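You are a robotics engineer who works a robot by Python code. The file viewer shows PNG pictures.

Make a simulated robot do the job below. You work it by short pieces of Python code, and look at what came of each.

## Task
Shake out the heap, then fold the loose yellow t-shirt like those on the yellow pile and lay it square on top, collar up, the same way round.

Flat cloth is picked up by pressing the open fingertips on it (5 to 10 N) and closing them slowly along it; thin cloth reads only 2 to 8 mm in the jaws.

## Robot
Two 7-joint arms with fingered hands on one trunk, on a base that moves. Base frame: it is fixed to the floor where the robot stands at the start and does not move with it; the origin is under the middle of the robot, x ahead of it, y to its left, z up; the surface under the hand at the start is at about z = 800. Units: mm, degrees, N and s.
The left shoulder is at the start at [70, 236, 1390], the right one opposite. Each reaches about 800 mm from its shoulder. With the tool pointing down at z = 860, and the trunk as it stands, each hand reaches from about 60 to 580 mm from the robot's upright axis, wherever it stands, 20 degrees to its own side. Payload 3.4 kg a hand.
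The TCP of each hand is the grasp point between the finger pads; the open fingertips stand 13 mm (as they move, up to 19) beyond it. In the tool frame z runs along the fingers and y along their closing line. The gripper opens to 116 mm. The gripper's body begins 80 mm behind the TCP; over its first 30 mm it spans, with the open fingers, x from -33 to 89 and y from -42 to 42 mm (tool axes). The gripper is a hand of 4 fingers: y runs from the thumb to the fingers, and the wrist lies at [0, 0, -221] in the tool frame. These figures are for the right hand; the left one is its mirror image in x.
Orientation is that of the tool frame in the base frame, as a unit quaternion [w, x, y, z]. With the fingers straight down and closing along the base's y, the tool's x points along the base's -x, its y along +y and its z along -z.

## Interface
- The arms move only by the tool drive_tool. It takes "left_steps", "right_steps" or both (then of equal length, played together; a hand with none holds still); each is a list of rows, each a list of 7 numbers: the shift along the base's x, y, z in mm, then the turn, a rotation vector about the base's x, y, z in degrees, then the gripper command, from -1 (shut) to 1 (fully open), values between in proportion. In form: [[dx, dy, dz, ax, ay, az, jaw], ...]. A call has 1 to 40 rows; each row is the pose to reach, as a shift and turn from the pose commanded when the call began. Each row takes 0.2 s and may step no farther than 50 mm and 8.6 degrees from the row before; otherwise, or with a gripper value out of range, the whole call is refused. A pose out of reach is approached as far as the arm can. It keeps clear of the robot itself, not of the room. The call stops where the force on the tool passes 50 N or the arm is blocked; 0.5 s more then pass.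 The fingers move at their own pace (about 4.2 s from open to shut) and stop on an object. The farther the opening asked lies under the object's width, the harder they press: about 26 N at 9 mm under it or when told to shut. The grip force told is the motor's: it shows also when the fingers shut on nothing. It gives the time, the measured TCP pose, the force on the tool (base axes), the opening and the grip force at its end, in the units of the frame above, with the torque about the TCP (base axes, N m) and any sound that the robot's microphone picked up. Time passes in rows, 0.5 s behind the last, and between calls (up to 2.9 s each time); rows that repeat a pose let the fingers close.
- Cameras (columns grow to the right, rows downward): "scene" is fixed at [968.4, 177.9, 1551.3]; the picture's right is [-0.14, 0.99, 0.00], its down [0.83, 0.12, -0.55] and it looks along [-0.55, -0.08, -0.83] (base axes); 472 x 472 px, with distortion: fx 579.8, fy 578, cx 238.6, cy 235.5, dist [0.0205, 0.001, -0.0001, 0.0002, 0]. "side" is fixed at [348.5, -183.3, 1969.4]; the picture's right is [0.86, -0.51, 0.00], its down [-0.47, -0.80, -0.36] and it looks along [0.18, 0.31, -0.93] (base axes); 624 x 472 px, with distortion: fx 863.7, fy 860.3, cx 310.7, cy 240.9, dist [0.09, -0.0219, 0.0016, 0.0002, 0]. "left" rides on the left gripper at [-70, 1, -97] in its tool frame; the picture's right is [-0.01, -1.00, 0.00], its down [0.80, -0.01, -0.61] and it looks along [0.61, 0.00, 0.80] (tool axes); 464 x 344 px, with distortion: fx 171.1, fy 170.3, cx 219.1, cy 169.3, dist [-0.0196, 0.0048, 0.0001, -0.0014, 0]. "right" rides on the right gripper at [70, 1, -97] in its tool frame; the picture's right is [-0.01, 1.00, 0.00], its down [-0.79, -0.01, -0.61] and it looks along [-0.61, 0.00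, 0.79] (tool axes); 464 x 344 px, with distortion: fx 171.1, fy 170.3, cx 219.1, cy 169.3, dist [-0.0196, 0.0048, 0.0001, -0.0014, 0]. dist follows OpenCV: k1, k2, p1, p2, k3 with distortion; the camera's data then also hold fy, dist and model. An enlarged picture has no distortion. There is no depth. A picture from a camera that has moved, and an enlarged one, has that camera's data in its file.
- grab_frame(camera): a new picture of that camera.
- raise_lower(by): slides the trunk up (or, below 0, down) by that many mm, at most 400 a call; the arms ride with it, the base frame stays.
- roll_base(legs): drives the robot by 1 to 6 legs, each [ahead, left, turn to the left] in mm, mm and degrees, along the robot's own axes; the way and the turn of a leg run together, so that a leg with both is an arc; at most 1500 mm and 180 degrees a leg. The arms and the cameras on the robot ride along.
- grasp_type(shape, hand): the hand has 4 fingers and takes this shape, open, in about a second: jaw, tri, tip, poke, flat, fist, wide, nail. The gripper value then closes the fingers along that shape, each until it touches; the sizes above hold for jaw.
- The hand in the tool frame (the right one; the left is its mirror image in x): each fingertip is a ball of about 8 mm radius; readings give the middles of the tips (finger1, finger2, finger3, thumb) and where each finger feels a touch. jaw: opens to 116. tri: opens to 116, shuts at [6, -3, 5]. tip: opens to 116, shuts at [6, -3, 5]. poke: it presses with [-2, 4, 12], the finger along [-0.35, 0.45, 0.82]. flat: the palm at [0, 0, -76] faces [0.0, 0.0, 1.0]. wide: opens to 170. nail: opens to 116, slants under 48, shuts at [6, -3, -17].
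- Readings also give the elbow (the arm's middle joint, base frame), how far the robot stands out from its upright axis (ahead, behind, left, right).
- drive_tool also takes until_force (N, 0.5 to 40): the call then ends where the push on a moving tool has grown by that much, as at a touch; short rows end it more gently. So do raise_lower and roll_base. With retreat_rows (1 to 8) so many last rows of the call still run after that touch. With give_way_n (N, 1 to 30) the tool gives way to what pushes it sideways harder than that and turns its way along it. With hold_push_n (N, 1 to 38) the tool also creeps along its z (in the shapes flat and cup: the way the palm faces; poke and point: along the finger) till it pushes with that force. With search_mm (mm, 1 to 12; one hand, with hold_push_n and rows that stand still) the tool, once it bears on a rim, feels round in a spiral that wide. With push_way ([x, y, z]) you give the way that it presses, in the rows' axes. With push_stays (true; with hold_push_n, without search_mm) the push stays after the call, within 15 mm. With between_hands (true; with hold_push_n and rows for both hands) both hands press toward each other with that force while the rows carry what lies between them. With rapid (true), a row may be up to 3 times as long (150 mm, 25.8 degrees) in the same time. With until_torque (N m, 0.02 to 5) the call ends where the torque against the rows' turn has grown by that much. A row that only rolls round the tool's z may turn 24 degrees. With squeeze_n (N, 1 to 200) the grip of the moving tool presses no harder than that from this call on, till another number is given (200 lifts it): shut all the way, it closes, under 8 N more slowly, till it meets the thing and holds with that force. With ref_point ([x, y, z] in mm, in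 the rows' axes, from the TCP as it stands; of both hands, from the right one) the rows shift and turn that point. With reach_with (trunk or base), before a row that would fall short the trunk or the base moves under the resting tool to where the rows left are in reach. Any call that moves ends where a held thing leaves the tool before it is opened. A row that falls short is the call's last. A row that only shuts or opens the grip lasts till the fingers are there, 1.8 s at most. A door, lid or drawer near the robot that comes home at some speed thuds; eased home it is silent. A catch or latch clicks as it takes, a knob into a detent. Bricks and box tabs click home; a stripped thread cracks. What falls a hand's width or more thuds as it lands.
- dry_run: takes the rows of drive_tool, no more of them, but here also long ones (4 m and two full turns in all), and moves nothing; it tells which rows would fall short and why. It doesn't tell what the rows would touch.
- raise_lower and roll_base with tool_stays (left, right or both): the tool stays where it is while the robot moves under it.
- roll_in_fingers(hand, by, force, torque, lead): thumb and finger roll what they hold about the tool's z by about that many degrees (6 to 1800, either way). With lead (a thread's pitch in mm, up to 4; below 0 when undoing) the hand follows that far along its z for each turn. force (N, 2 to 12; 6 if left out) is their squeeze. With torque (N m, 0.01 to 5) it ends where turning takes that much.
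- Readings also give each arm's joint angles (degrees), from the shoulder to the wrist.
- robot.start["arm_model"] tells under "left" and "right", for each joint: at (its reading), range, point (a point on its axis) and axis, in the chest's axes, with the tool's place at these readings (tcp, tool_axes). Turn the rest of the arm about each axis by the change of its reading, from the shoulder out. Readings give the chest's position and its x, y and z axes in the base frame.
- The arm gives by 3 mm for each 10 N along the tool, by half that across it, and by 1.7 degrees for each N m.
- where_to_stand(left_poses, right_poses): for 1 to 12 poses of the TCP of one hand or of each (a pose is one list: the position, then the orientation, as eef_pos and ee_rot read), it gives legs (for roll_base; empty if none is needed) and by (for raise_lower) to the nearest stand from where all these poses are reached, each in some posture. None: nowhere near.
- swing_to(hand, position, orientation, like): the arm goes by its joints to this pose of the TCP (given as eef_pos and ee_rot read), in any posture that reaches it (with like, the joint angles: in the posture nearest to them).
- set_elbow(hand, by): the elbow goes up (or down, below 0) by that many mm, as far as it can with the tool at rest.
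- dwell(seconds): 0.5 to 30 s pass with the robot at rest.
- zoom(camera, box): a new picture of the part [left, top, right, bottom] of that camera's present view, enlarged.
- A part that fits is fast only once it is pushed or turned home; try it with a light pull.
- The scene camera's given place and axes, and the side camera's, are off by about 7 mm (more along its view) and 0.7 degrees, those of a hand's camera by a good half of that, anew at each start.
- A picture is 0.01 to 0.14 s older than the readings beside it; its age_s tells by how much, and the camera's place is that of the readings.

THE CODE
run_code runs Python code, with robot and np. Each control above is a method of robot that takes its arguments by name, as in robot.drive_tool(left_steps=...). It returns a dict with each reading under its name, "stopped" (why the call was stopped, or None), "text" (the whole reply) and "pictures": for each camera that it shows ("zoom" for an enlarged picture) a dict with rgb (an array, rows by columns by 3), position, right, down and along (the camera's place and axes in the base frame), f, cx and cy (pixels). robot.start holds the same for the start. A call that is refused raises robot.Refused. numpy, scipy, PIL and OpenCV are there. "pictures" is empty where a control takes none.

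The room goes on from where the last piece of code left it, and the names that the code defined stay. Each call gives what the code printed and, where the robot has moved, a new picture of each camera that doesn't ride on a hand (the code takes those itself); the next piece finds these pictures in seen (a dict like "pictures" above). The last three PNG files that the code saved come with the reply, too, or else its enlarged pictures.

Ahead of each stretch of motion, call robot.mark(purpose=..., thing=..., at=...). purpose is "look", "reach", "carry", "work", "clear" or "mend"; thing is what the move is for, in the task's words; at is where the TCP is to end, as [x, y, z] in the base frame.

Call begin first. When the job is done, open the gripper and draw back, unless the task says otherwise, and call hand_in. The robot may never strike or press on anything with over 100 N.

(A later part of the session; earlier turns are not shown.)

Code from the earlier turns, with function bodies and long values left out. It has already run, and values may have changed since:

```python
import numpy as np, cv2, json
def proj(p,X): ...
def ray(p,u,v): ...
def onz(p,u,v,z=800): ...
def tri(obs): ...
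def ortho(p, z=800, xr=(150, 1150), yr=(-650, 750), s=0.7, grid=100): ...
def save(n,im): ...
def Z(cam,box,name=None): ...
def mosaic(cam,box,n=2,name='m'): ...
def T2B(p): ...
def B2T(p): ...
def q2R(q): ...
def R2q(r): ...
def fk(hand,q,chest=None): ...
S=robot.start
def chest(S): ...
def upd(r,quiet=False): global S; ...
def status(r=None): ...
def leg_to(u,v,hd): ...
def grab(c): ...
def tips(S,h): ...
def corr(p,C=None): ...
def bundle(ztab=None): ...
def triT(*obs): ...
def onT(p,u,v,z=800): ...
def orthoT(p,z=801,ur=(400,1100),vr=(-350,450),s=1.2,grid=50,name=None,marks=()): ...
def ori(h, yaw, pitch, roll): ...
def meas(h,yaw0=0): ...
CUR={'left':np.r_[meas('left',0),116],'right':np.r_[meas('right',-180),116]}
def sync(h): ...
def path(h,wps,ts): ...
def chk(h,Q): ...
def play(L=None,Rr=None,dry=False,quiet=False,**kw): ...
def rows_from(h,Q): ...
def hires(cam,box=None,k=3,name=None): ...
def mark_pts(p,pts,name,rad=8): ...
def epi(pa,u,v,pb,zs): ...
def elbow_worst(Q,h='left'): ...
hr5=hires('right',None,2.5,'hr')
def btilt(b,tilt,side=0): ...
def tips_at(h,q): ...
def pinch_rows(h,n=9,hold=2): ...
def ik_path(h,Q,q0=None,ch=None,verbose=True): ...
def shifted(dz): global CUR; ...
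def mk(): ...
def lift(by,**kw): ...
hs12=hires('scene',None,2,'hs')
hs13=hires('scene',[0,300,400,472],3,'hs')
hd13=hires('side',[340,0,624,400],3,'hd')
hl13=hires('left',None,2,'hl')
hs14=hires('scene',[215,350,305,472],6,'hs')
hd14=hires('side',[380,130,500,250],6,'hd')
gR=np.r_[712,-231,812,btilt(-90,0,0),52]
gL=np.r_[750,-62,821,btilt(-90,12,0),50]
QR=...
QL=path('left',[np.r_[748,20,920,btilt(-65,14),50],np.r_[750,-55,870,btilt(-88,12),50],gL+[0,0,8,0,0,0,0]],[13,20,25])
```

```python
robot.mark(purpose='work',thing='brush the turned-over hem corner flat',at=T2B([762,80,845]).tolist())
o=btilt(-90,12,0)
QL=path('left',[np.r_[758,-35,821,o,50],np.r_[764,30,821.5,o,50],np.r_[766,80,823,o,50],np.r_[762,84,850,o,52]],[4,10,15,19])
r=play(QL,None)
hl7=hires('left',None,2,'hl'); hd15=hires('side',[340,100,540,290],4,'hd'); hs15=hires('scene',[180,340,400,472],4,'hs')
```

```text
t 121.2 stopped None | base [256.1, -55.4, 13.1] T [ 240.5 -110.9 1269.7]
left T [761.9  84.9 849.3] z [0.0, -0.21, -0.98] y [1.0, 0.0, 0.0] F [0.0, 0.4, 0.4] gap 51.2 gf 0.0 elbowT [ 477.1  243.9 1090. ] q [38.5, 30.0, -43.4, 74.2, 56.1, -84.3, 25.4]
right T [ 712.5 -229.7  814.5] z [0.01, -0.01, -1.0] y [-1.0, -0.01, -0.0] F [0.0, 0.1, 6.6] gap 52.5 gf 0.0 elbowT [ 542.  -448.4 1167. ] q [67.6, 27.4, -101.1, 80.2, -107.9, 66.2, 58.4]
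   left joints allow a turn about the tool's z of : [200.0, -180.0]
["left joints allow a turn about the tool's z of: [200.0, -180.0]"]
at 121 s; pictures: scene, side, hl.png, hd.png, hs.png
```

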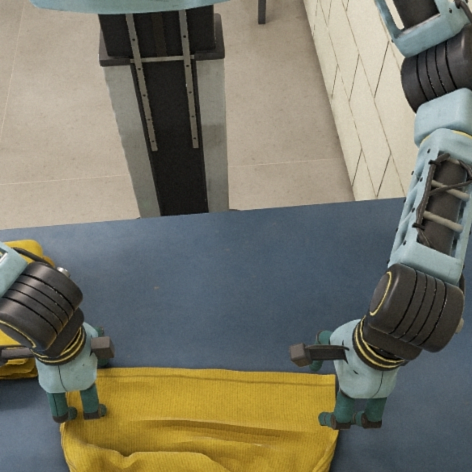

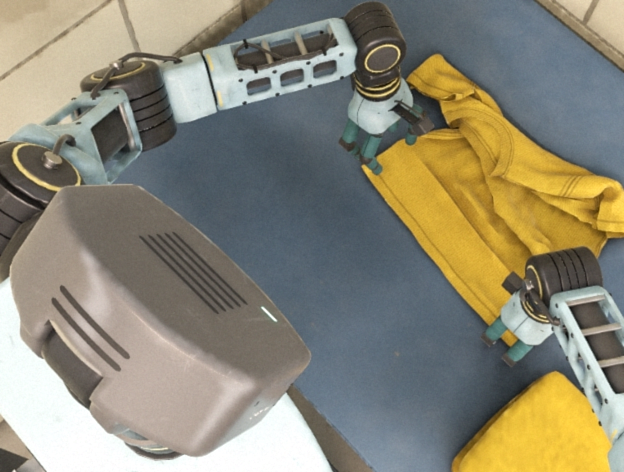

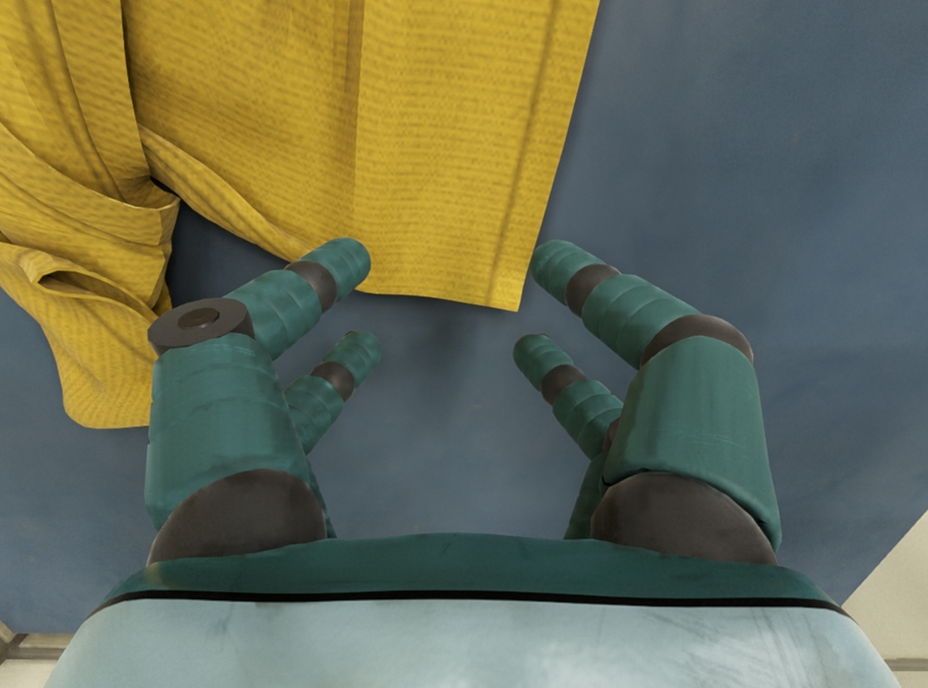

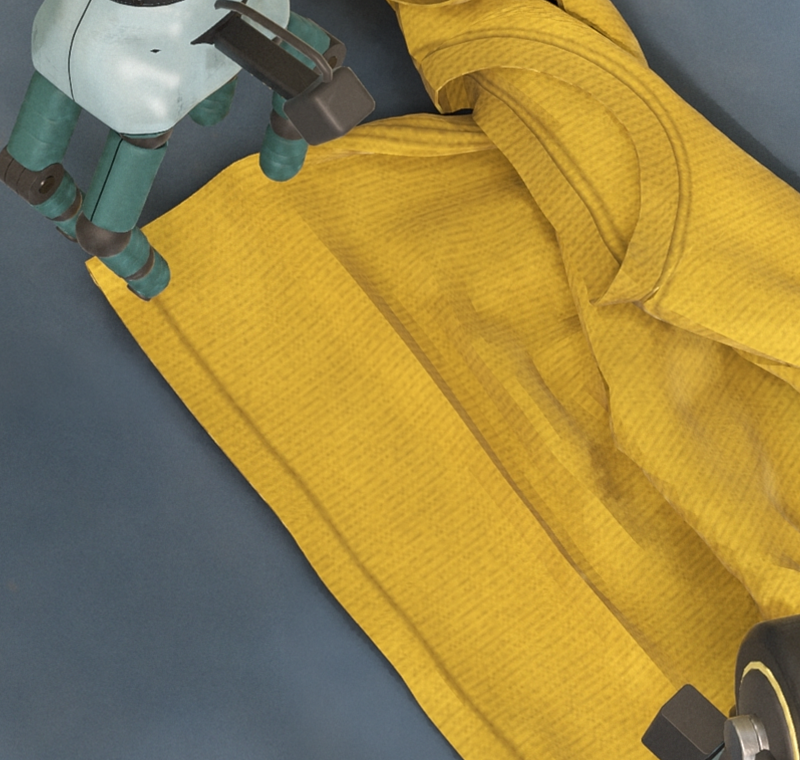

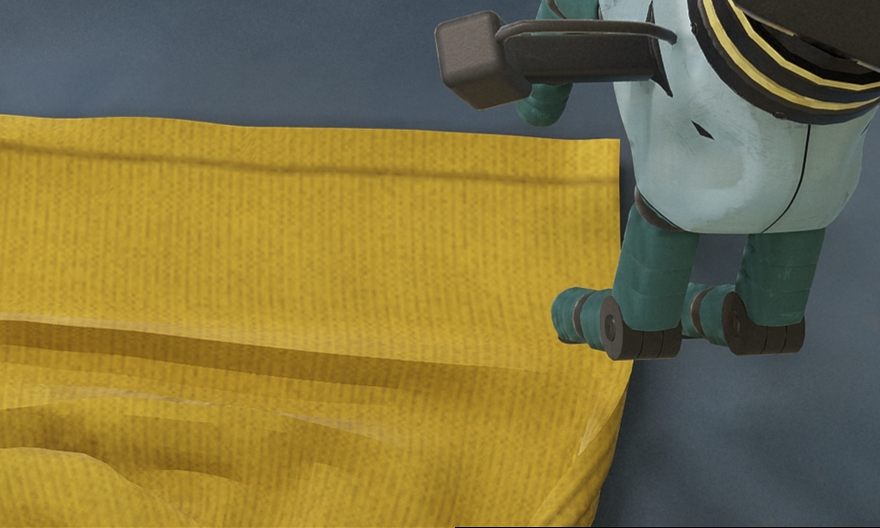

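```python
C,e=triT((hl7,518,312),(hd15,87,261),(hs15,619,139)); print(C,e, onT(hs15,400,130,805),onT(hs15,0,115,805))
d=onT(hs15,400,130,805)-C; d[2]=0; d/=np.linalg.norm(d); b=np.degrees(np.arctan2(d[1],d[0])); n=np.array([-d[1],d[0],0]); print(b,n)
cen=C+d*29+n*26; gL=np.r_[cen[:2],812,btilt(b,0,0),52]; print(gL,tips_at('left',gL))
robot.mark(purpose='reach',thing='left hem corner of the t-shirt',at=T2B(gL[:3]).tolist())
play(path('left',[gL+[0,0,14,0,0,0,0],gL+[0,0,0.5,0,0,0,0]],[6,10]),None)
r=play(pinch_rows('left',12),pinch_rows('right',12),hold_push_n=7)
hl7=hires('left',[100,60,360,260],2.5); hr7=hires('right',[100,60,360,260],2.5); save('g',np.hstack([hl7['rgb'],hr7['rgb']]))
```

```text
[730.2  95.4 810.4] [1. 0. 1.] [717.4  24.7 805. ] [ 699.6 -108.6  805. ]
-100.24669186289425 [ 1.  -0.2  0. ]
[ 750.6   62.3  812.  -100.2   -0.    -0.    52. ] [[787.5  74.9 808. ]
 [780.7  37.5 808. ]
 [713.8  49.6 808. ]
 [720.5  87.  808. ]]
t 123.8 stopped None | base [256.1, -55.4, 13.1] T [ 239.4 -111.2 1269.8]
left T [751.3  63.  814.5] z [0.01, -0.01, -1.0] y [0.98, -0.18, 0.01] F [-1.0, 0.1, 6.2] gap 51.2 gf 0.1 elbowT [ 487.3  216.9 1084. ] q [40.3, 24.4, -53.1, 71.8, 45.0, -84.1, 24.2]
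right T [ 712.4 -229.7  814.9] z [0.01, -0.0, -1.0] y [-1.0, -0.01, -0.01] F [0.4, 0.8, 7.0] gap 51.5 gf 0.1 elbowT [ 542.  -448.4 1167. ] q [67.6, 27.3, -101.1, 80.0, -108.0, 66.2, 58.3]
   left joints allow a turn about the tool's z of : [200.0, -180.0]
["left joints allow a turn about the tool's z of: [200.0, -180.0]"]
t 130.8 stopped None | base [256.1, -55.4, 13.1] T [ 239.7 -111.6 1269.7]
left T [751.5  62.4 812.6] z [0.01, -0.0, -1.0] y [0.98, -0.18, 0.01] F [1.2, 0.2, 5.8] gap 11.7 gf 26.1 elbowT [ 488.8  214.5 1083. ] q [40.4, 24.0, -53.2, 71.1, 44.9, -84.1, 24.0]
right T [ 712.3 -230.1  812.9] z [-0.0, -0.01, -1.0] y [-1.0, -0.0, 0.0] F [1.7, -0.5, 8.2] gap 10.9 gf 26.4 elbowT [ 542.5 -446.5 1166. ] q [67.4, 27.0, -101.0, 79.3, -107.6, 66.3, 57.9]
   left_mean force : [0.17, 0.34, 6.6]
   right_mean force : [0.66, -0.27, 6.68]
   left joints allow a turn about the tool's z of : [200.0, -180.0]
   right joints allow a turn about the tool's z of : [120.0, -230.0]
['left_mean force: [0.17, 0.34, 6.6]', 'right_mean force: [0.66, -0.27, 6.68]', "left joints allow a turn about the tool's z of: [200.0, -180.0]", "right joints allow a turn about the tool's z of: [120.0, -230.0]"]
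at 131 s; pictures: scene, side, g.png
```

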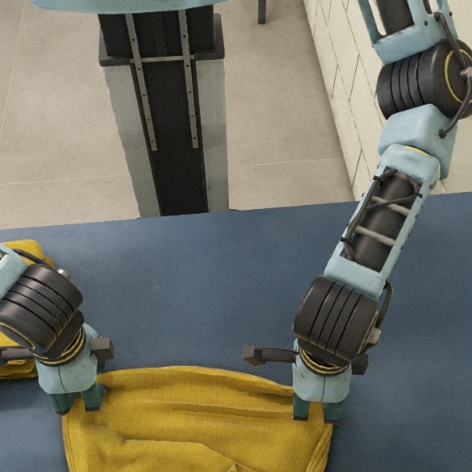

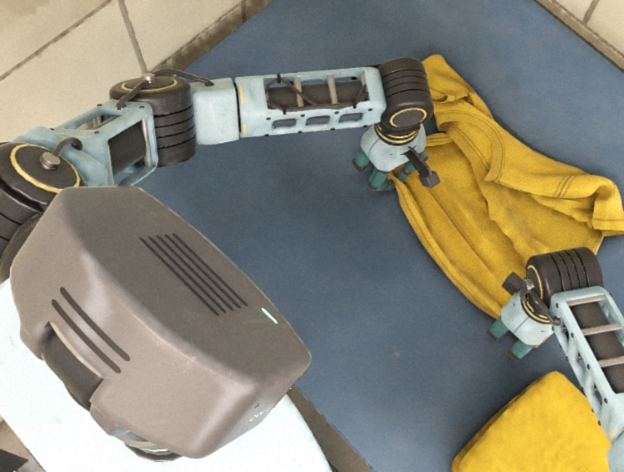

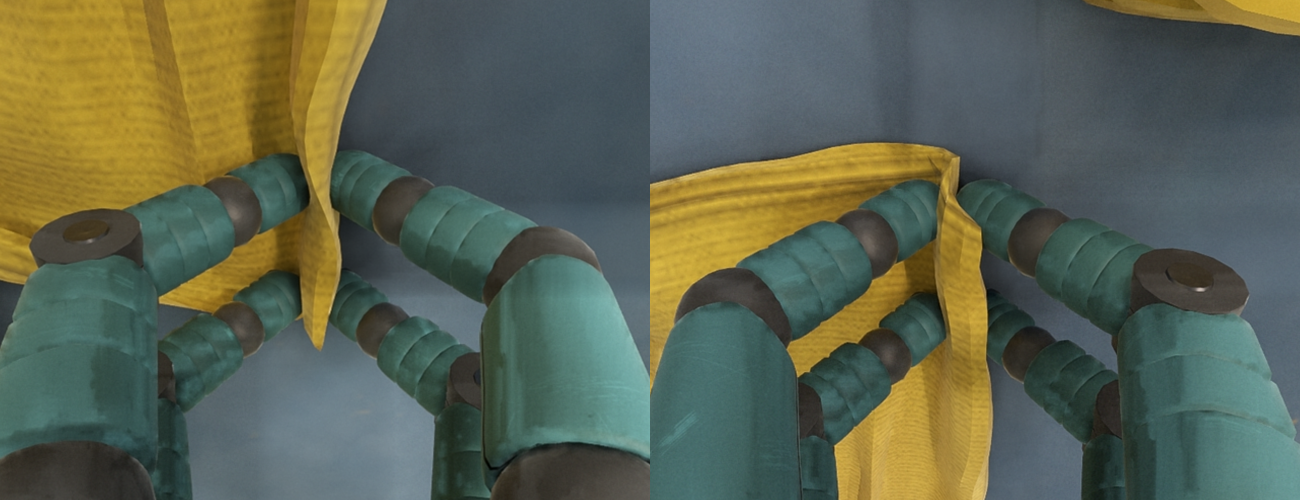

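```python
QL=path('left',[[757,58,880,-98,4,0,0],[785,45,1080,-92,35,0,0],[790,35,1290,-90,62,0,0]],[5,14,25])
QR=path('right',[[727,-234,880,-88,4,0,0],[778,-248,1080,-90,35,0,0],[790,-259,1290,-90,62,0,0]],[5,14,25])
a=ik_path('left',QL); b=ik_path('right',QR); print(np.c_[a[::3,:7],a[::3,8]]); print(b[::3,:7]); print(np.linalg.norm(QL[:,:3]-QR[:,:3],axis=1).round())
play(QL,QR,dry=True);
```

```text
left end q [  65.6   32.3  -39.   123.1   27.8 -102.8   49.2] elbow [ 534.5  254.4 1191. ] max elbow v 267 min elbow z 1085 err 0.5
right end q [ 106.7   50.   -83.1  123.  -129.6   82.4   74. ] elbow [ 494.4 -539.6 1329.8] max elbow v -446 min elbow z 1167 err 0.5
[[  40.8   23.9  -53.1   70.7   45.1  -84.4   23.8  213.3]
 [  41.9   26.7  -51.4   79.7   45.3  -89.6   28.7  226.7]
 [  43.3   29.6  -49.2   89.7   44.6  -93.8   34.4  240. ]
 [  44.7   33.1  -46.7  102.4   40.6  -95.5   41.4  255.4]
 [  47.1   35.1  -44.5  112.3   35.8  -96.5   46.6  264.5]
 [  51.1   35.5  -42.6  118.5   33.   -98.9   49.   266.6]
 [  57.1   34.5  -40.7  122.3   30.5 -101.4   49.9  263.3]
 [  62.9   33.   -39.4  123.4   28.6 -102.6   49.6  257.5]
 [  65.6   32.3  -39.   123.1   27.8 -102.8   49.2  254.4]]
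[[  67.7   26.8 -100.8   78.8 -107.2   66.6   57.3]
 [  72.3   30.6  -99.5   86.1 -107.3   69.6   58.3]
 [  77.7   34.8  -97.8   94.4 -109.2   72.3   62. ]
 [  84.    39.9  -96.   104.5 -115.6   74.1   68.5]
 [  89.6   44.2  -93.7  112.9 -122.2   76.    73.5]
 [  94.7   47.1  -90.9  118.7 -125.5   78.6   75.4]
 [ 100.4   49.1  -87.3  122.3 -127.6   81.    75.6]
 [ 104.9   49.9  -84.3  123.3 -129.    82.2   74.7]
 [ 106.7   50.   -83.1  123.  -129.6   82.4   74. ]]
[295. 295. 294. 294. 294. 293. 293. 293. 293. 293. 293. 293. 293. 293.
 293. 293. 293. 293. 294. 294. 294. 294. 294. 294. 294.]
left max step (np.float64(25.5), np.float64(4.3))
right max step (np.float64(25.5), np.float64(4.2))
every row is in reach
left fingertips at the last pose, as now bent (base frame): [[770.0, 195.0, 1292.0], [762.0, 232.0, 1293.0], [755.0, 230.0, 1277.0], [763.0, 193.0, 1277.0]]
right fingertips at the last pose, as now bent (base frame): [[831.0, -94.0, 1280.0], [822.0, -57.0, 1278.0], [829.0, -55.0, 1293.0], [838.0, -92.0, 1294.0]]
at 131 s; pictures: scene, side
```

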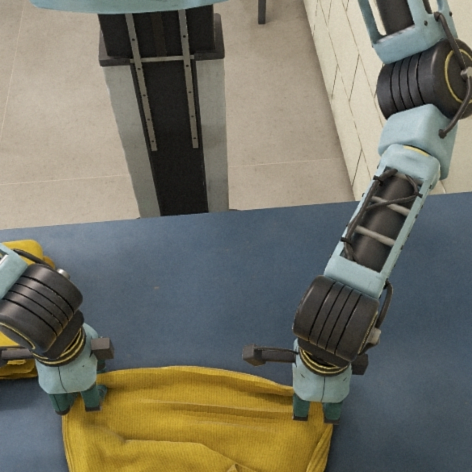

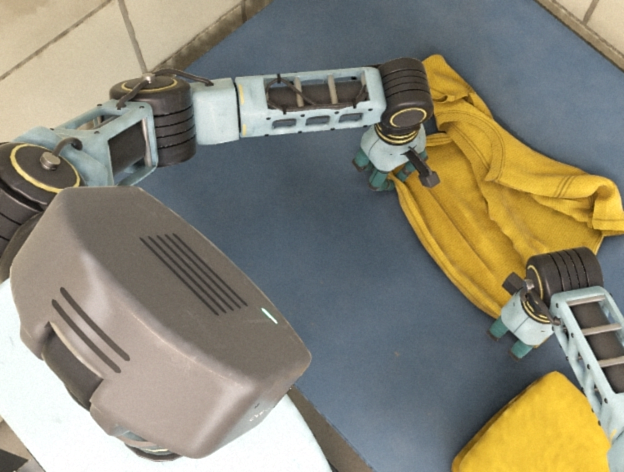

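```python
robot.mark(purpose='work',thing='shake out the t-shirt by its hem corners',at=T2B([790,-259,1300]).tolist())
QL=path('left',[[757,58,880,-98,4,0,0],[785,45,1080,-92,38,0,0],[790,35,1300,-90,68,0,0]],[5,14,25])
QR=path('right',[[727,-234,880,-88,4,0,0],[778,-248,1080,-90,38,0,0],[790,-259,1300,-90,68,0,0]],[5,14,25])
r=play(QL,QR)
hs16=hires('scene',None,2,'hs'); hl16=hires('left',None,2,'hl'); hr16=hires('right',None,2,'hr')
```

```text
t 136.7 stopped None | base [256.1, -55.4, 13.1] T [ 241.1 -111.7 1270. ]
left T [ 790.4   35.  1296.9] z [0.92, -0.0, -0.38] y [0.38, 0.0, 0.92] F [-0.1, 2.4, -2.5] gap 11.4 gf 25.8 elbowT [ 530.7  258.2 1181. ] q [62.9, 33.0, -38.7, 127.1, 22.1, -100.3, 49.5]
right T [ 790.1 -259.5 1296.2] z [0.93, 0.0, -0.38] y [-0.38, 0.0, -0.93] F [0.2, 2.4, -0.7] gap 10.9 gf 26.3 elbowT [ 490.9 -545.4 1324. ] q [105.5, 52.0, -83.2, 127.5, -136.7, 81.8, 76.9]
   left joints allow a turn about the tool's z of : [280.0, -160.0]
   right joints allow a turn about the tool's z of : [130.0, -280.0]
["left joints allow a turn about the tool's z of: [280.0, -160.0]", "right joints allow a turn about the tool's z of: [130.0, -280.0]"]
at 138 s; pictures: scene, side, hs.png, hl.png, hr.png
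```

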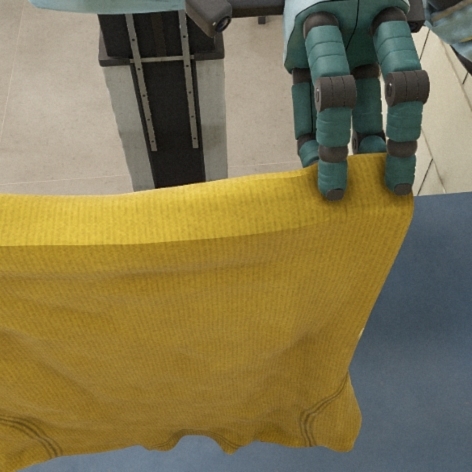

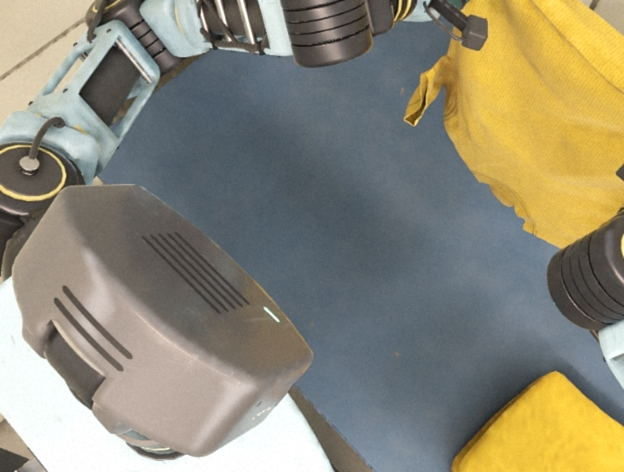

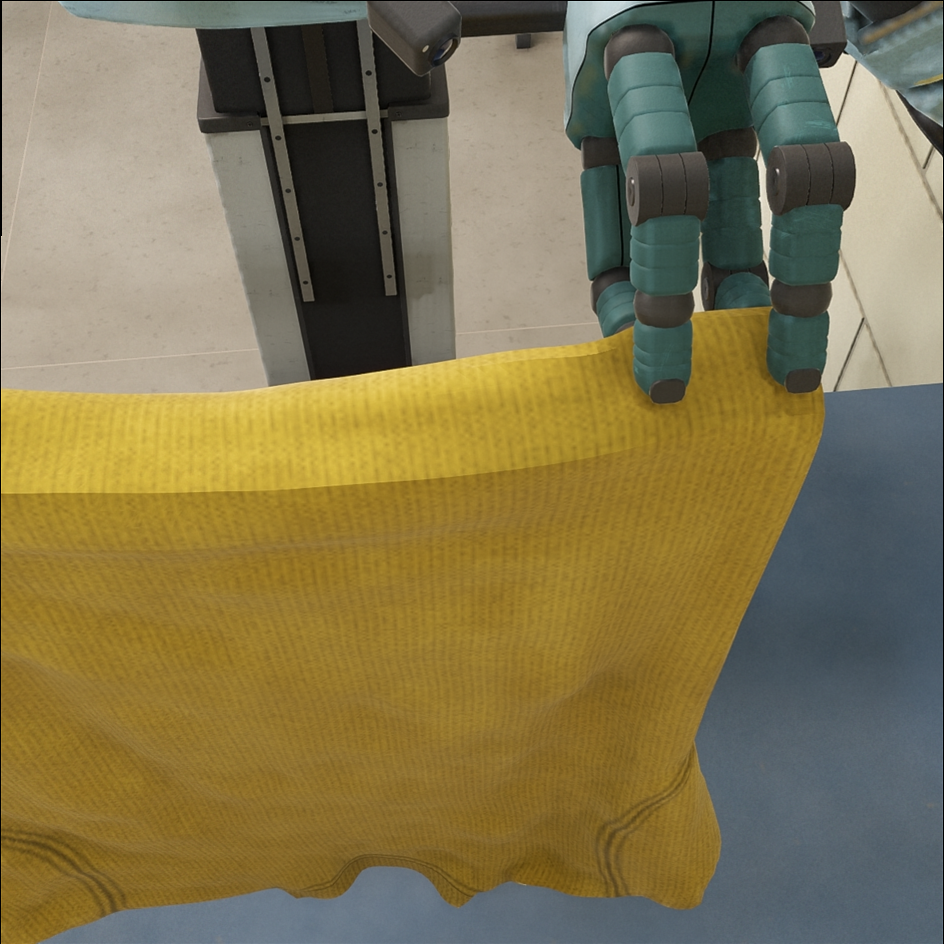

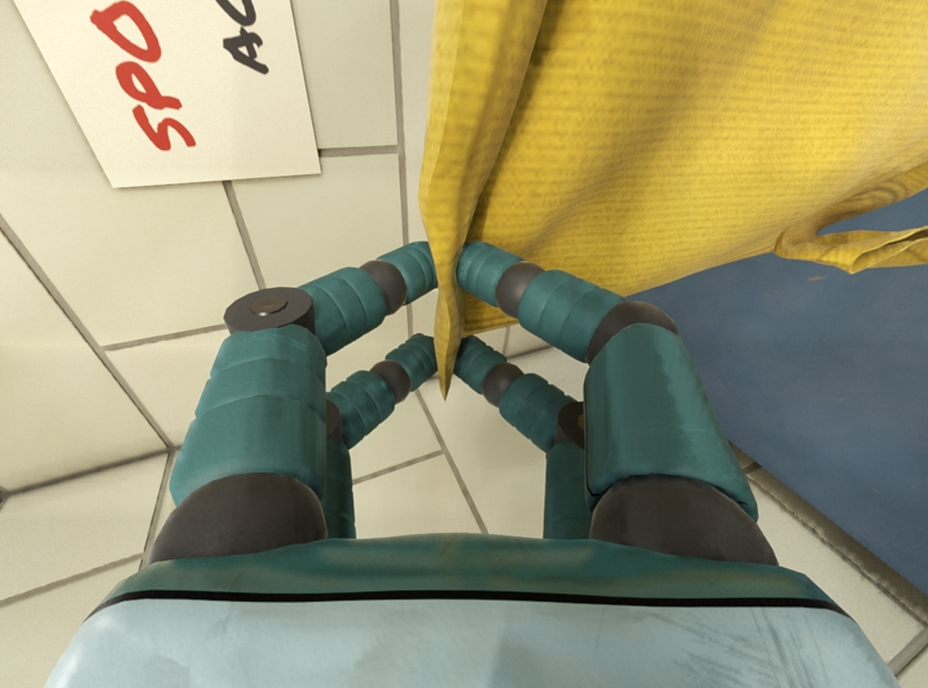

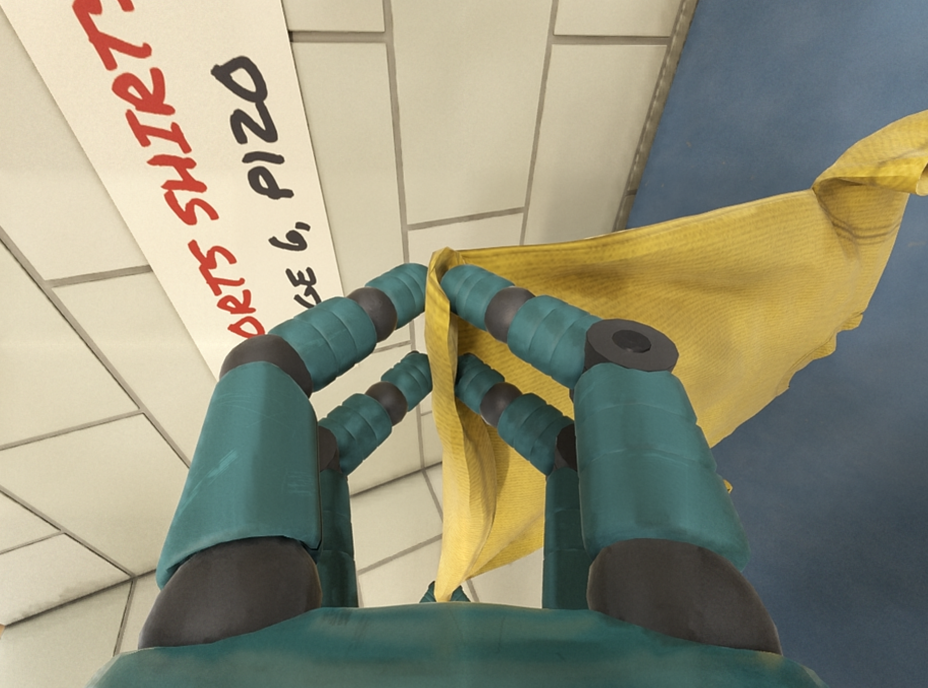

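```python
hd16=hires('side',[390,0,624,260],4,'hd')
print('L armpit',triT((hs16,694,742),(hl16,777,245)))
print('neck L',triT((hs16,460,905),(hr16,786,392)),'neck R',triT((hs16,300,897),(hr16,833,348)))
print('R shoulder',triT((hs16,122,908),(hr16,897,228)))
hl17=hires('left',[360,70,464,160],6,'hl'); hr17=hires('right',[380,40,464,130],6,'hr')
```

```text
L armpit (array([ 815.2,   54.9, 1061.1]), array([4.1, 4.1]))
neck L (array([816.6, -42.9, 861.2]), array([12.5, 12.5])) neck R (array([ 808.2, -128.2,  890.7]), array([16.2, 16.2]))
R shoulder (array([ 817.1, -231. ,  896.4]), array([4., 4.]))
at 138 s; pictures: hd.png, hl.png, hr.png
```

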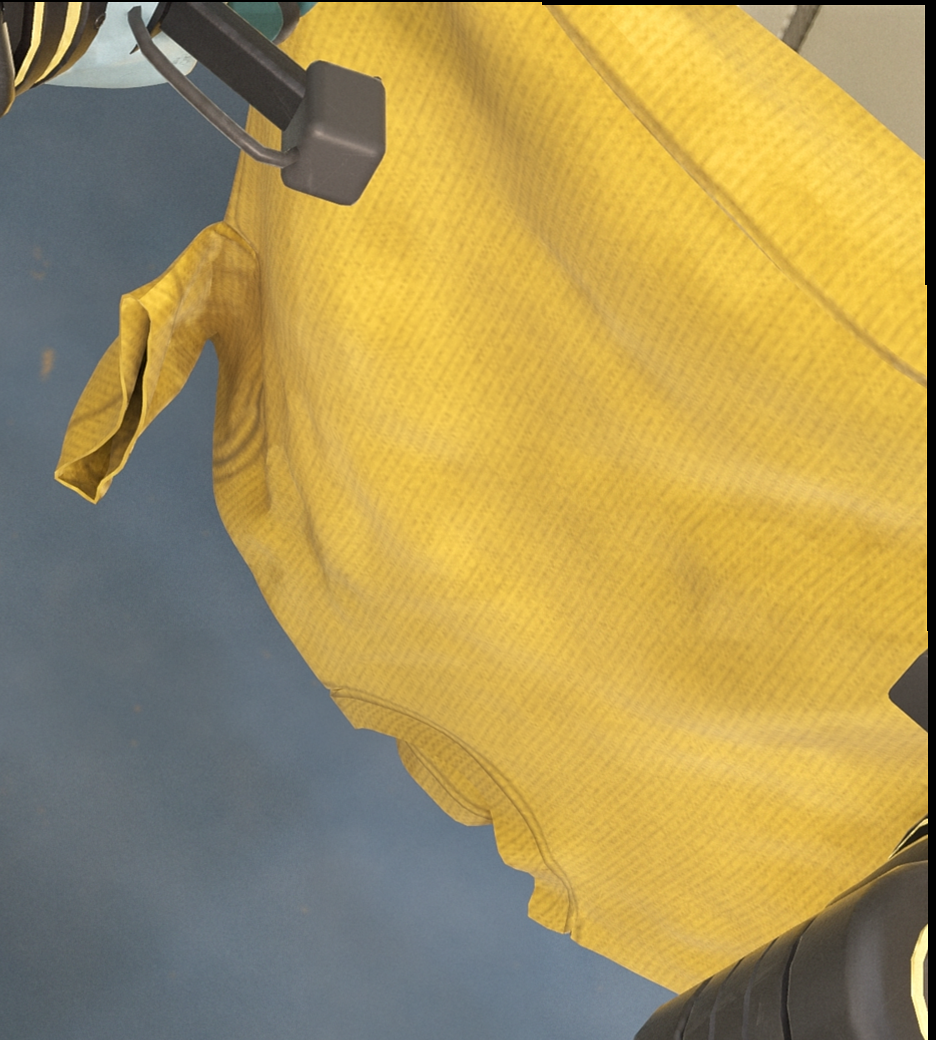

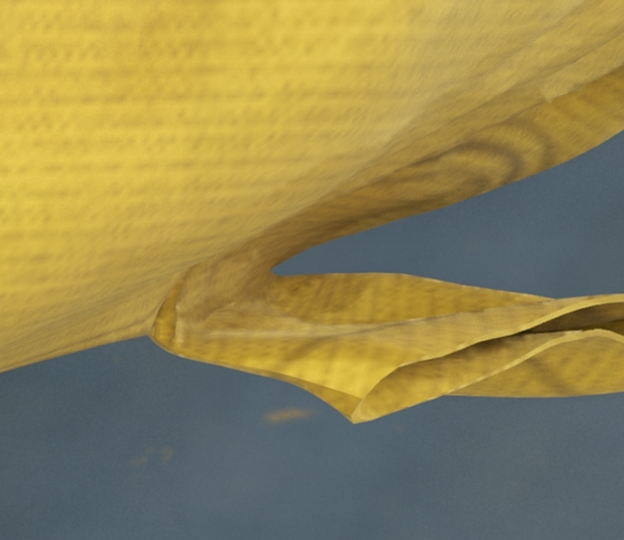

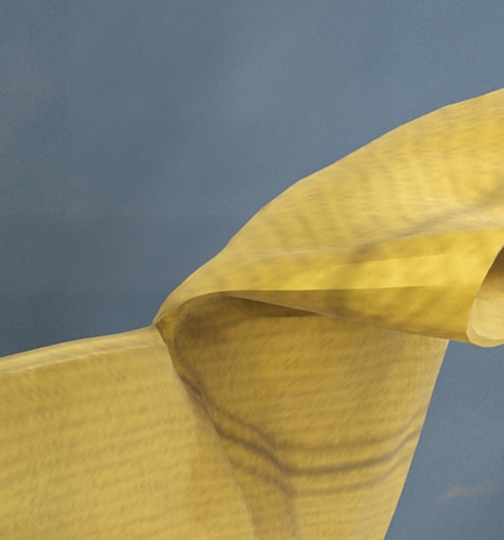

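```python
def offs(h,D): 
    return np.array([CUR[h]+np.r_[d,np.zeros(7-len(d))] for d in D])
D=[[35,0,60,0,6],[-45,0,-40,0,-4],[45,0,60,0,6],[-45,0,-40,0,-4],[45,0,60,0,6],[-45,0,-40,0,-4],[-10,0,0],[0,0,0],[0,0,0]]
QL=offs('left',D); QR=offs('right',D); ik_path('left',QL); ik_path('right',QR)
robot.mark(purpose='work',thing='shake out the t-shirt',at=T2B(CUR['right'][:3]).tolist())
r=play(QL,QR,rapid=True)
p1=grab('side')
save('p1',p1['rgb'])
```

```text
left end q [ 62.7  32.7 -38.3 126.5  21.7 -99.9  48.7] elbow [ 530.6  256.3 1180.2] max elbow v 268 min elbow z 1162 err 0.4
right end q [ 105.2   51.2  -82.8  126.4 -136.9   82.1   76.4] elbow [ 493.4 -543.8 1323.8] max elbow v -528 min elbow z 1315 err 0.4
t 140.6 stopped None | base [256.1, -55.4, 13.1] T [ 240.6 -111.7 1270.5]
left T [ 789.2   35.2 1296.6] z [0.93, -0.0, -0.38] y [0.38, 0.01, 0.93] F [0.0, 2.5, -1.4] gap 11.2 gf 26.2 elbowT [ 529.2  260.6 1183. ] q [63.1, 33.6, -39.3, 127.4, 22.4, -100.1, 50.4]
right T [ 790.3 -260.  1296.7] z [0.93, 0.01, -0.38] y [-0.38, 0.0, -0.93] F [0.0, 2.3, -0.3] gap 10.9 gf 26.4 elbowT [ 490.7 -546.4 1321. ] q [104.3, 52.1, -82.2, 127.5, -137.3, 81.9, 76.5]
   left joints allow a turn about the tool's z of : [280.0, -160.0]
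   right joints allow a turn about the tool's z of : [130.0, -280.0]
["left joints allow a turn about the tool's z of: [280.0, -160.0]", "right joints allow a turn about the tool's z of: [130.0, -280.0]"]
at 141 s; pictures: scene, side, p1.png
```

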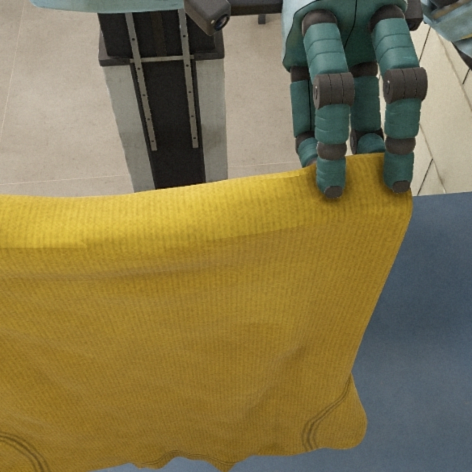

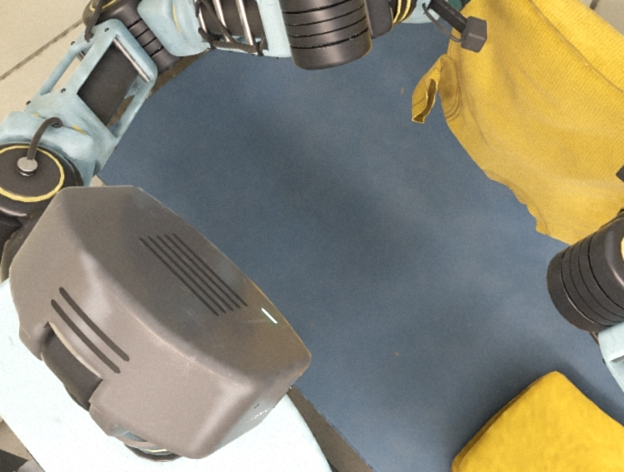

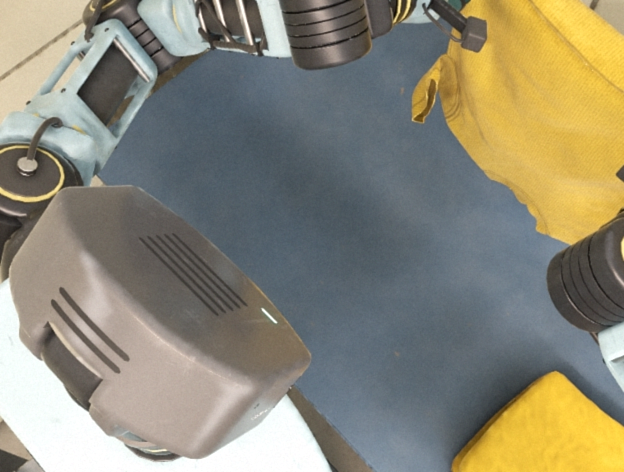

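```python
print(triT((hs12,448,118),(hl13,772,450)))
print(triT((hs12,378,117),(hr5,75,555)),triT((hs12,273,124),(hr5,215,600)), triT((hs12,391,292),(hr5,210,435)))
def line(h,wps,ts,**k): return path(h,wps,ts)
QL=path('left',[[715,45,1262,-90,58,0,0],[730,48,1205,-90,56,0,0],[860,50,1060,-90,56,0,0],[1000,50,925,-90,58,0,0]],[6,9,16,25])
QR=QL.copy(); QR[:,1]-=294
a=ik_path('left',QL); b=ik_path('right',QR); print(a[::3,:7],b[::3,:7]); play(QL,QR,dry=True);
```

```text
(array([396.2, -16.4, 915.6]), array([115.8, 115.8]))
(array([216.5, -66.2, 923.5]), array([0.1, 0.1])) (array([ 201. , -161.8,  912. ]), array([7.7, 7.7])) (array([331.1, -77.4, 848.6]), array([12.3, 12.3]))
left end q [ 51.    9.  -48.2  42.    1.5 -30.6  47.5] elbow [ 531.4  145.3 1113.7] max elbow v 277 min elbow z 1089 err 0.4
right end q [  69.5    9.1 -101.    38.3 -159.8   28.7   83.1] elbow [ 562.1 -364.2 1169.2] max elbow v -364 min elbow z 1169 err 0.4
[[  63.3   33.7  -38.9  127.4   23.2 -100.5   50. ]
 [  61.9   34.8  -35.9  135.5   30.  -110.8   52.9]
 [  56.8   36.6  -35.   139.2   31.8 -112.5   54.5]
 [  42.6   36.7  -34.7  137.6   20.9 -103.    50.2]
 [  37.5   37.1  -39.1  125.3   14.2  -86.6   49.6]
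 [  37.6   32.9  -42.8  107.9   10.   -72.    48.3]
 [  40.3   26.   -45.7   87.2    6.4  -57.4   47.4]
 [  46.    16.1  -47.6   60.4    3.2  -40.9   47.2]
 [  51.     9.   -48.2   42.     1.5  -30.6   47.5]] [[ 104.7   51.3  -82.   127.2 -136.2   83.1   76.4]
 [ 106.    52.1  -79.7  134.4 -127.7   90.1   79.7]
 [ 104.    51.9  -81.   137.5 -126.3   91.7   82.8]
 [  97.    51.4  -88.5  135.5 -137.7   86.3   85.3]
 [  89.8   47.5  -95.   123.3 -148.9   76.    85.6]
 [  84.    40.7  -98.3  106.  -155.1   64.7   85.5]
 [  78.6   31.5 -100.5   85.3 -159.2   52.6   86.2]
 [  73.4   18.6 -102.2   58.  -160.8   38.2   86.5]
 [  69.5    9.1 -101.    38.3 -159.8   28.7   83.1]]
left max step (np.float64(30.8), np.float64(2.3))
right max step (np.float64(30.8), np.float64(2.3))
every row is in reach
left fingertips at the last pose, as now bent (base frame): [[973.0, 257.0, 927.0], [965.0, 294.0, 928.0], [956.0, 292.0, 914.0], [964.0, 255.0, 914.0]]
right fingertips at the last pose, as now bent (base frame): [[1032.0, -32.0, 916.0], [1023.0, 5.0, 915.0], [1032.0, 7.0, 929.0], [1041.0, -30.0, 929.0]]
at 143 s; pictures: scene, side
```

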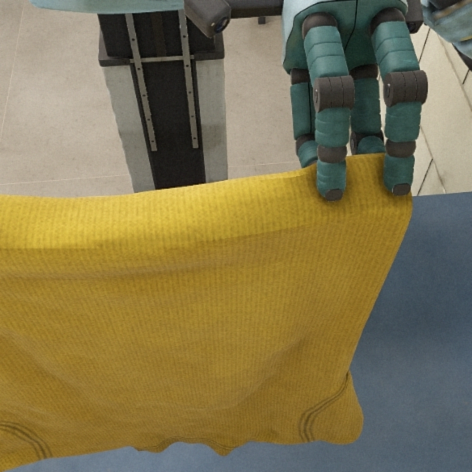

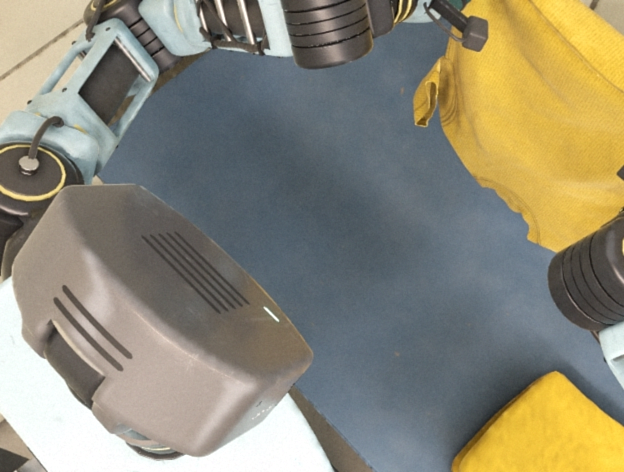

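```python
QL=path('left',[[722,100,1270,-90,60,0,0],[735,108,1207,-90,57,0,0],[865,108,1062,-90,56,0,0],[1000,105,925,-90,58,0,0]],[6,9,16,25])
QR=QL.copy(); QR[:,1]-=294
a=ik_path('left',QL); b=ik_path('right',QR)
robot.mark(purpose='work',thing='shake out the t-shirt: let the sleeves fall open on the table',at=T2B(QR[-1,:3]).tolist())
r=play(QL,QR)
hd17=hires('side',[280,0,624,400],2.5,'hd')
```

```text
left end q [ 49.   15.2 -44.8  45.2   9.  -28.3  38.7] elbow [ 523.4  175.9 1109.7] max elbow v 331 min elbow z 1093 err 0.4
right end q [  68.3   -4.2 -102.2   23.1 -155.4   27.2   80.1] elbow [ 556.2 -300.6 1164.9] max elbow v -301 min elbow z 1165 err 0.5
t 149.6 stopped None | base [256.1, -55.4, 13.1] T [ 242.4 -110.9 1269.7]
left T [999.7 105.  921.7] z [0.84, 0.0, -0.54] y [0.54, 0.0, 0.84] F [-0.4, 2.5, -0.8] gap 11.2 gf 26.2 elbowT [ 521.2  181.4 1106. ] q [48.3, 16.2, -45.3, 47.8, 8.7, -30.1, 39.9]
right T [1001.3 -188.1  920.7] z [0.84, 0.0, -0.54] y [-0.54, -0.0, -0.84] F [0.2, 1.8, 0.4] gap 10.7 gf 25.9 elbowT [ 561.1 -308.1 1170. ] q [70.6, -2.5, -109.7, 27.2, -151.6, 27.8, 84.8]
   left joints allow a turn about the tool's z of : [300.0, -200.0]
   right joints allow a turn about the tool's z of : [90.0, -270.0]
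["left joints allow a turn about the tool's z of: [300.0, -200.0]", "right joints allow a turn about the tool's z of: [90.0, -270.0]"]
at 150 s; pictures: scene, side, hd.png
```

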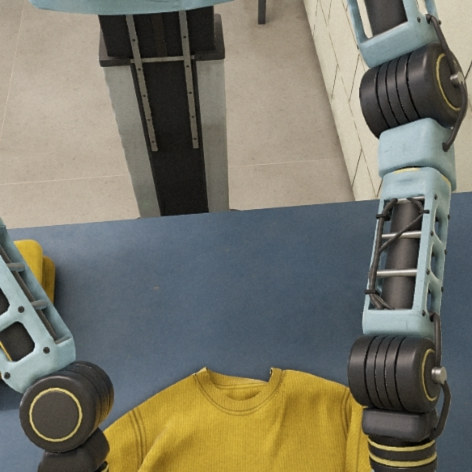

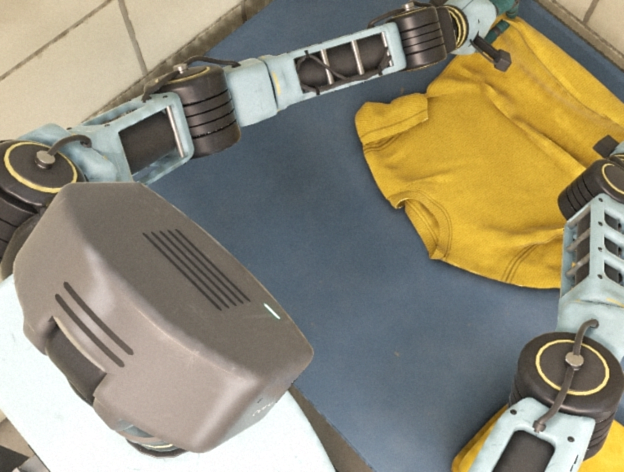

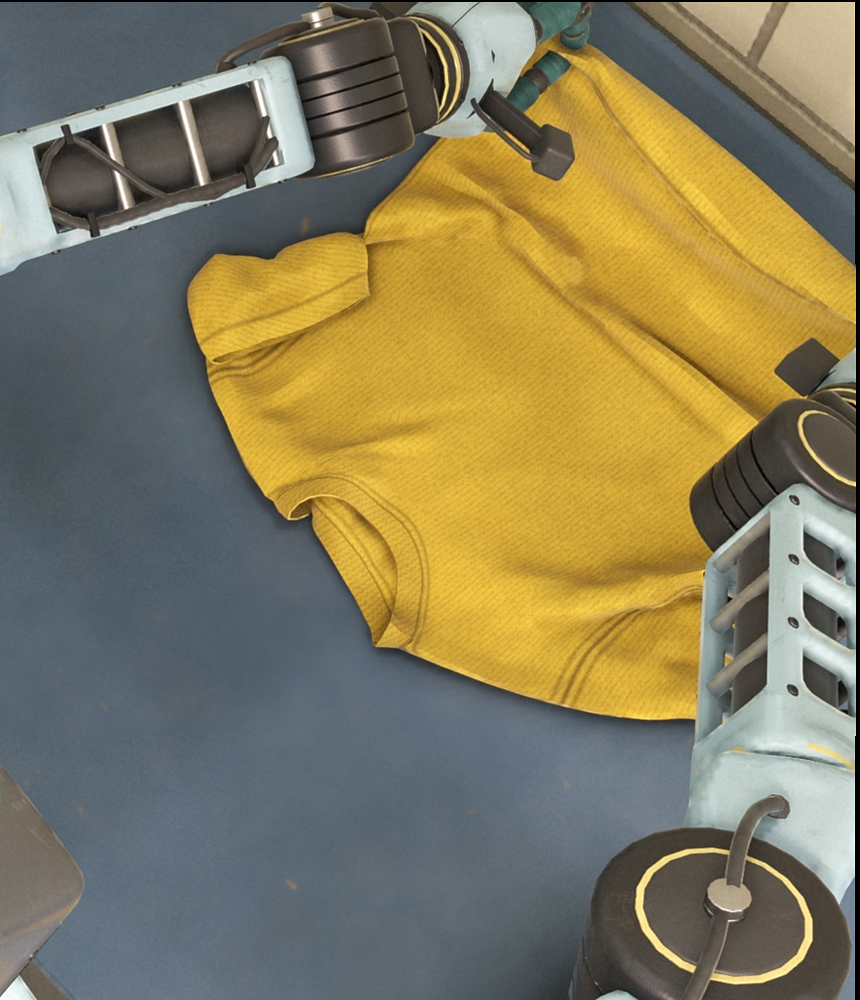

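```python
hl18=hires('left',None,2,'hl'); hr18=hires('right',None,2,'hr'); hs18=hires('scene',[60,340,400,472],3.5,'hs')
```

```text
at 150 s; pictures: hl.png, hr.png, hs.png
```

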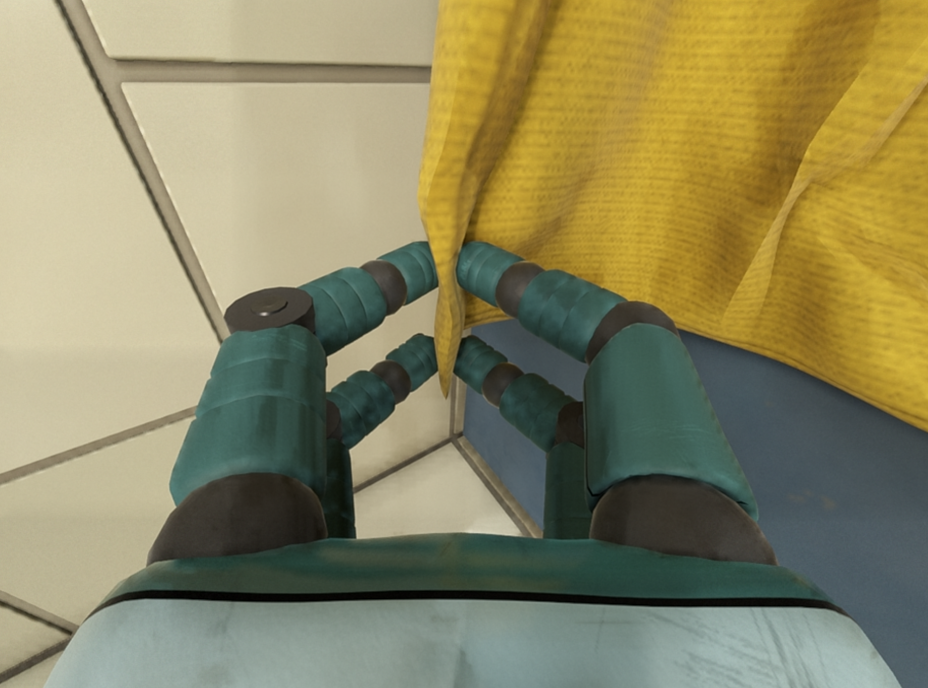

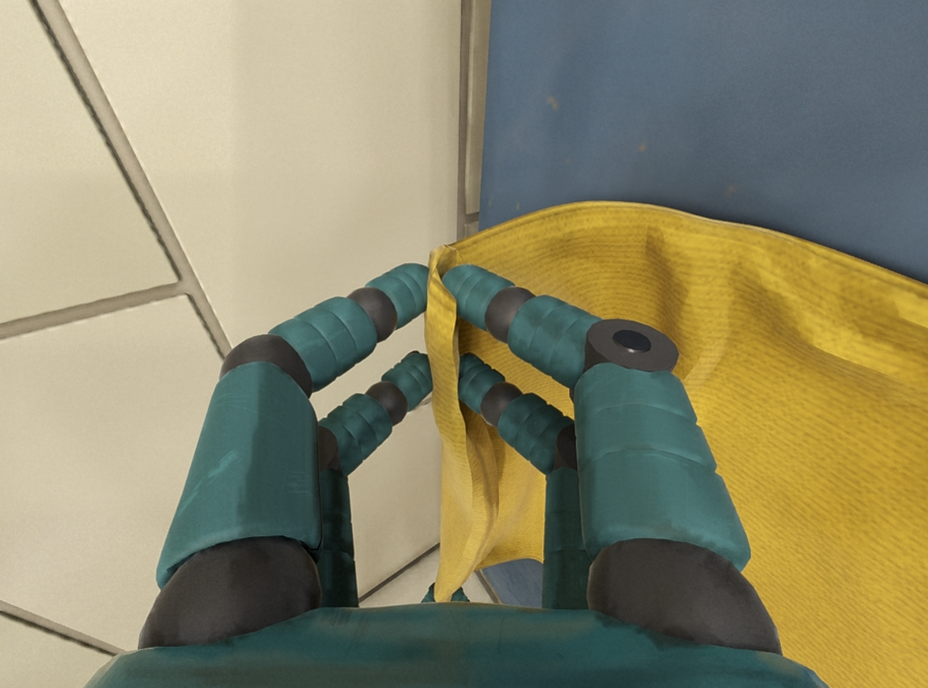

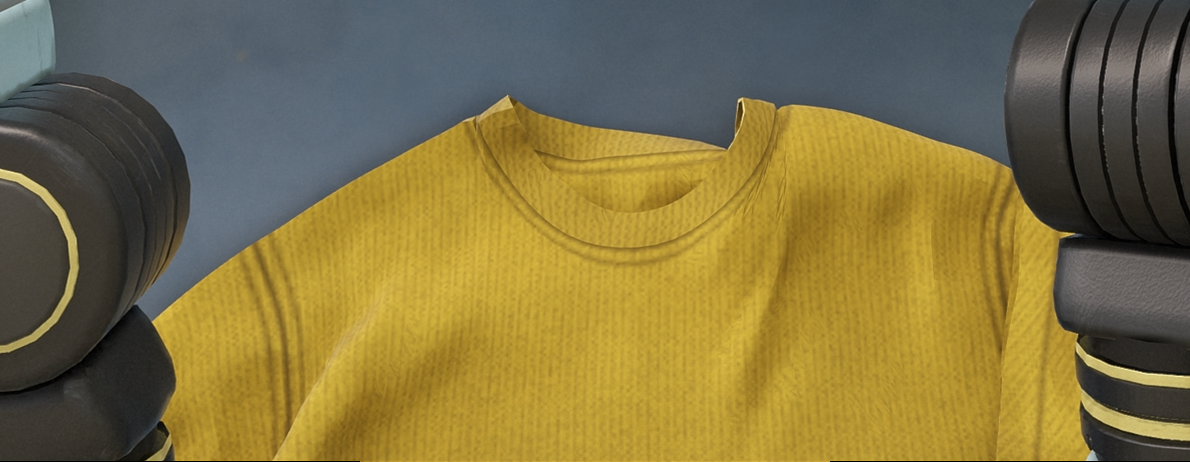

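```python
save('o',orthoT(hd17,805,(650,1050),(-330,230),2,50))
```

```text
at 150 s; pictures: o.png
```

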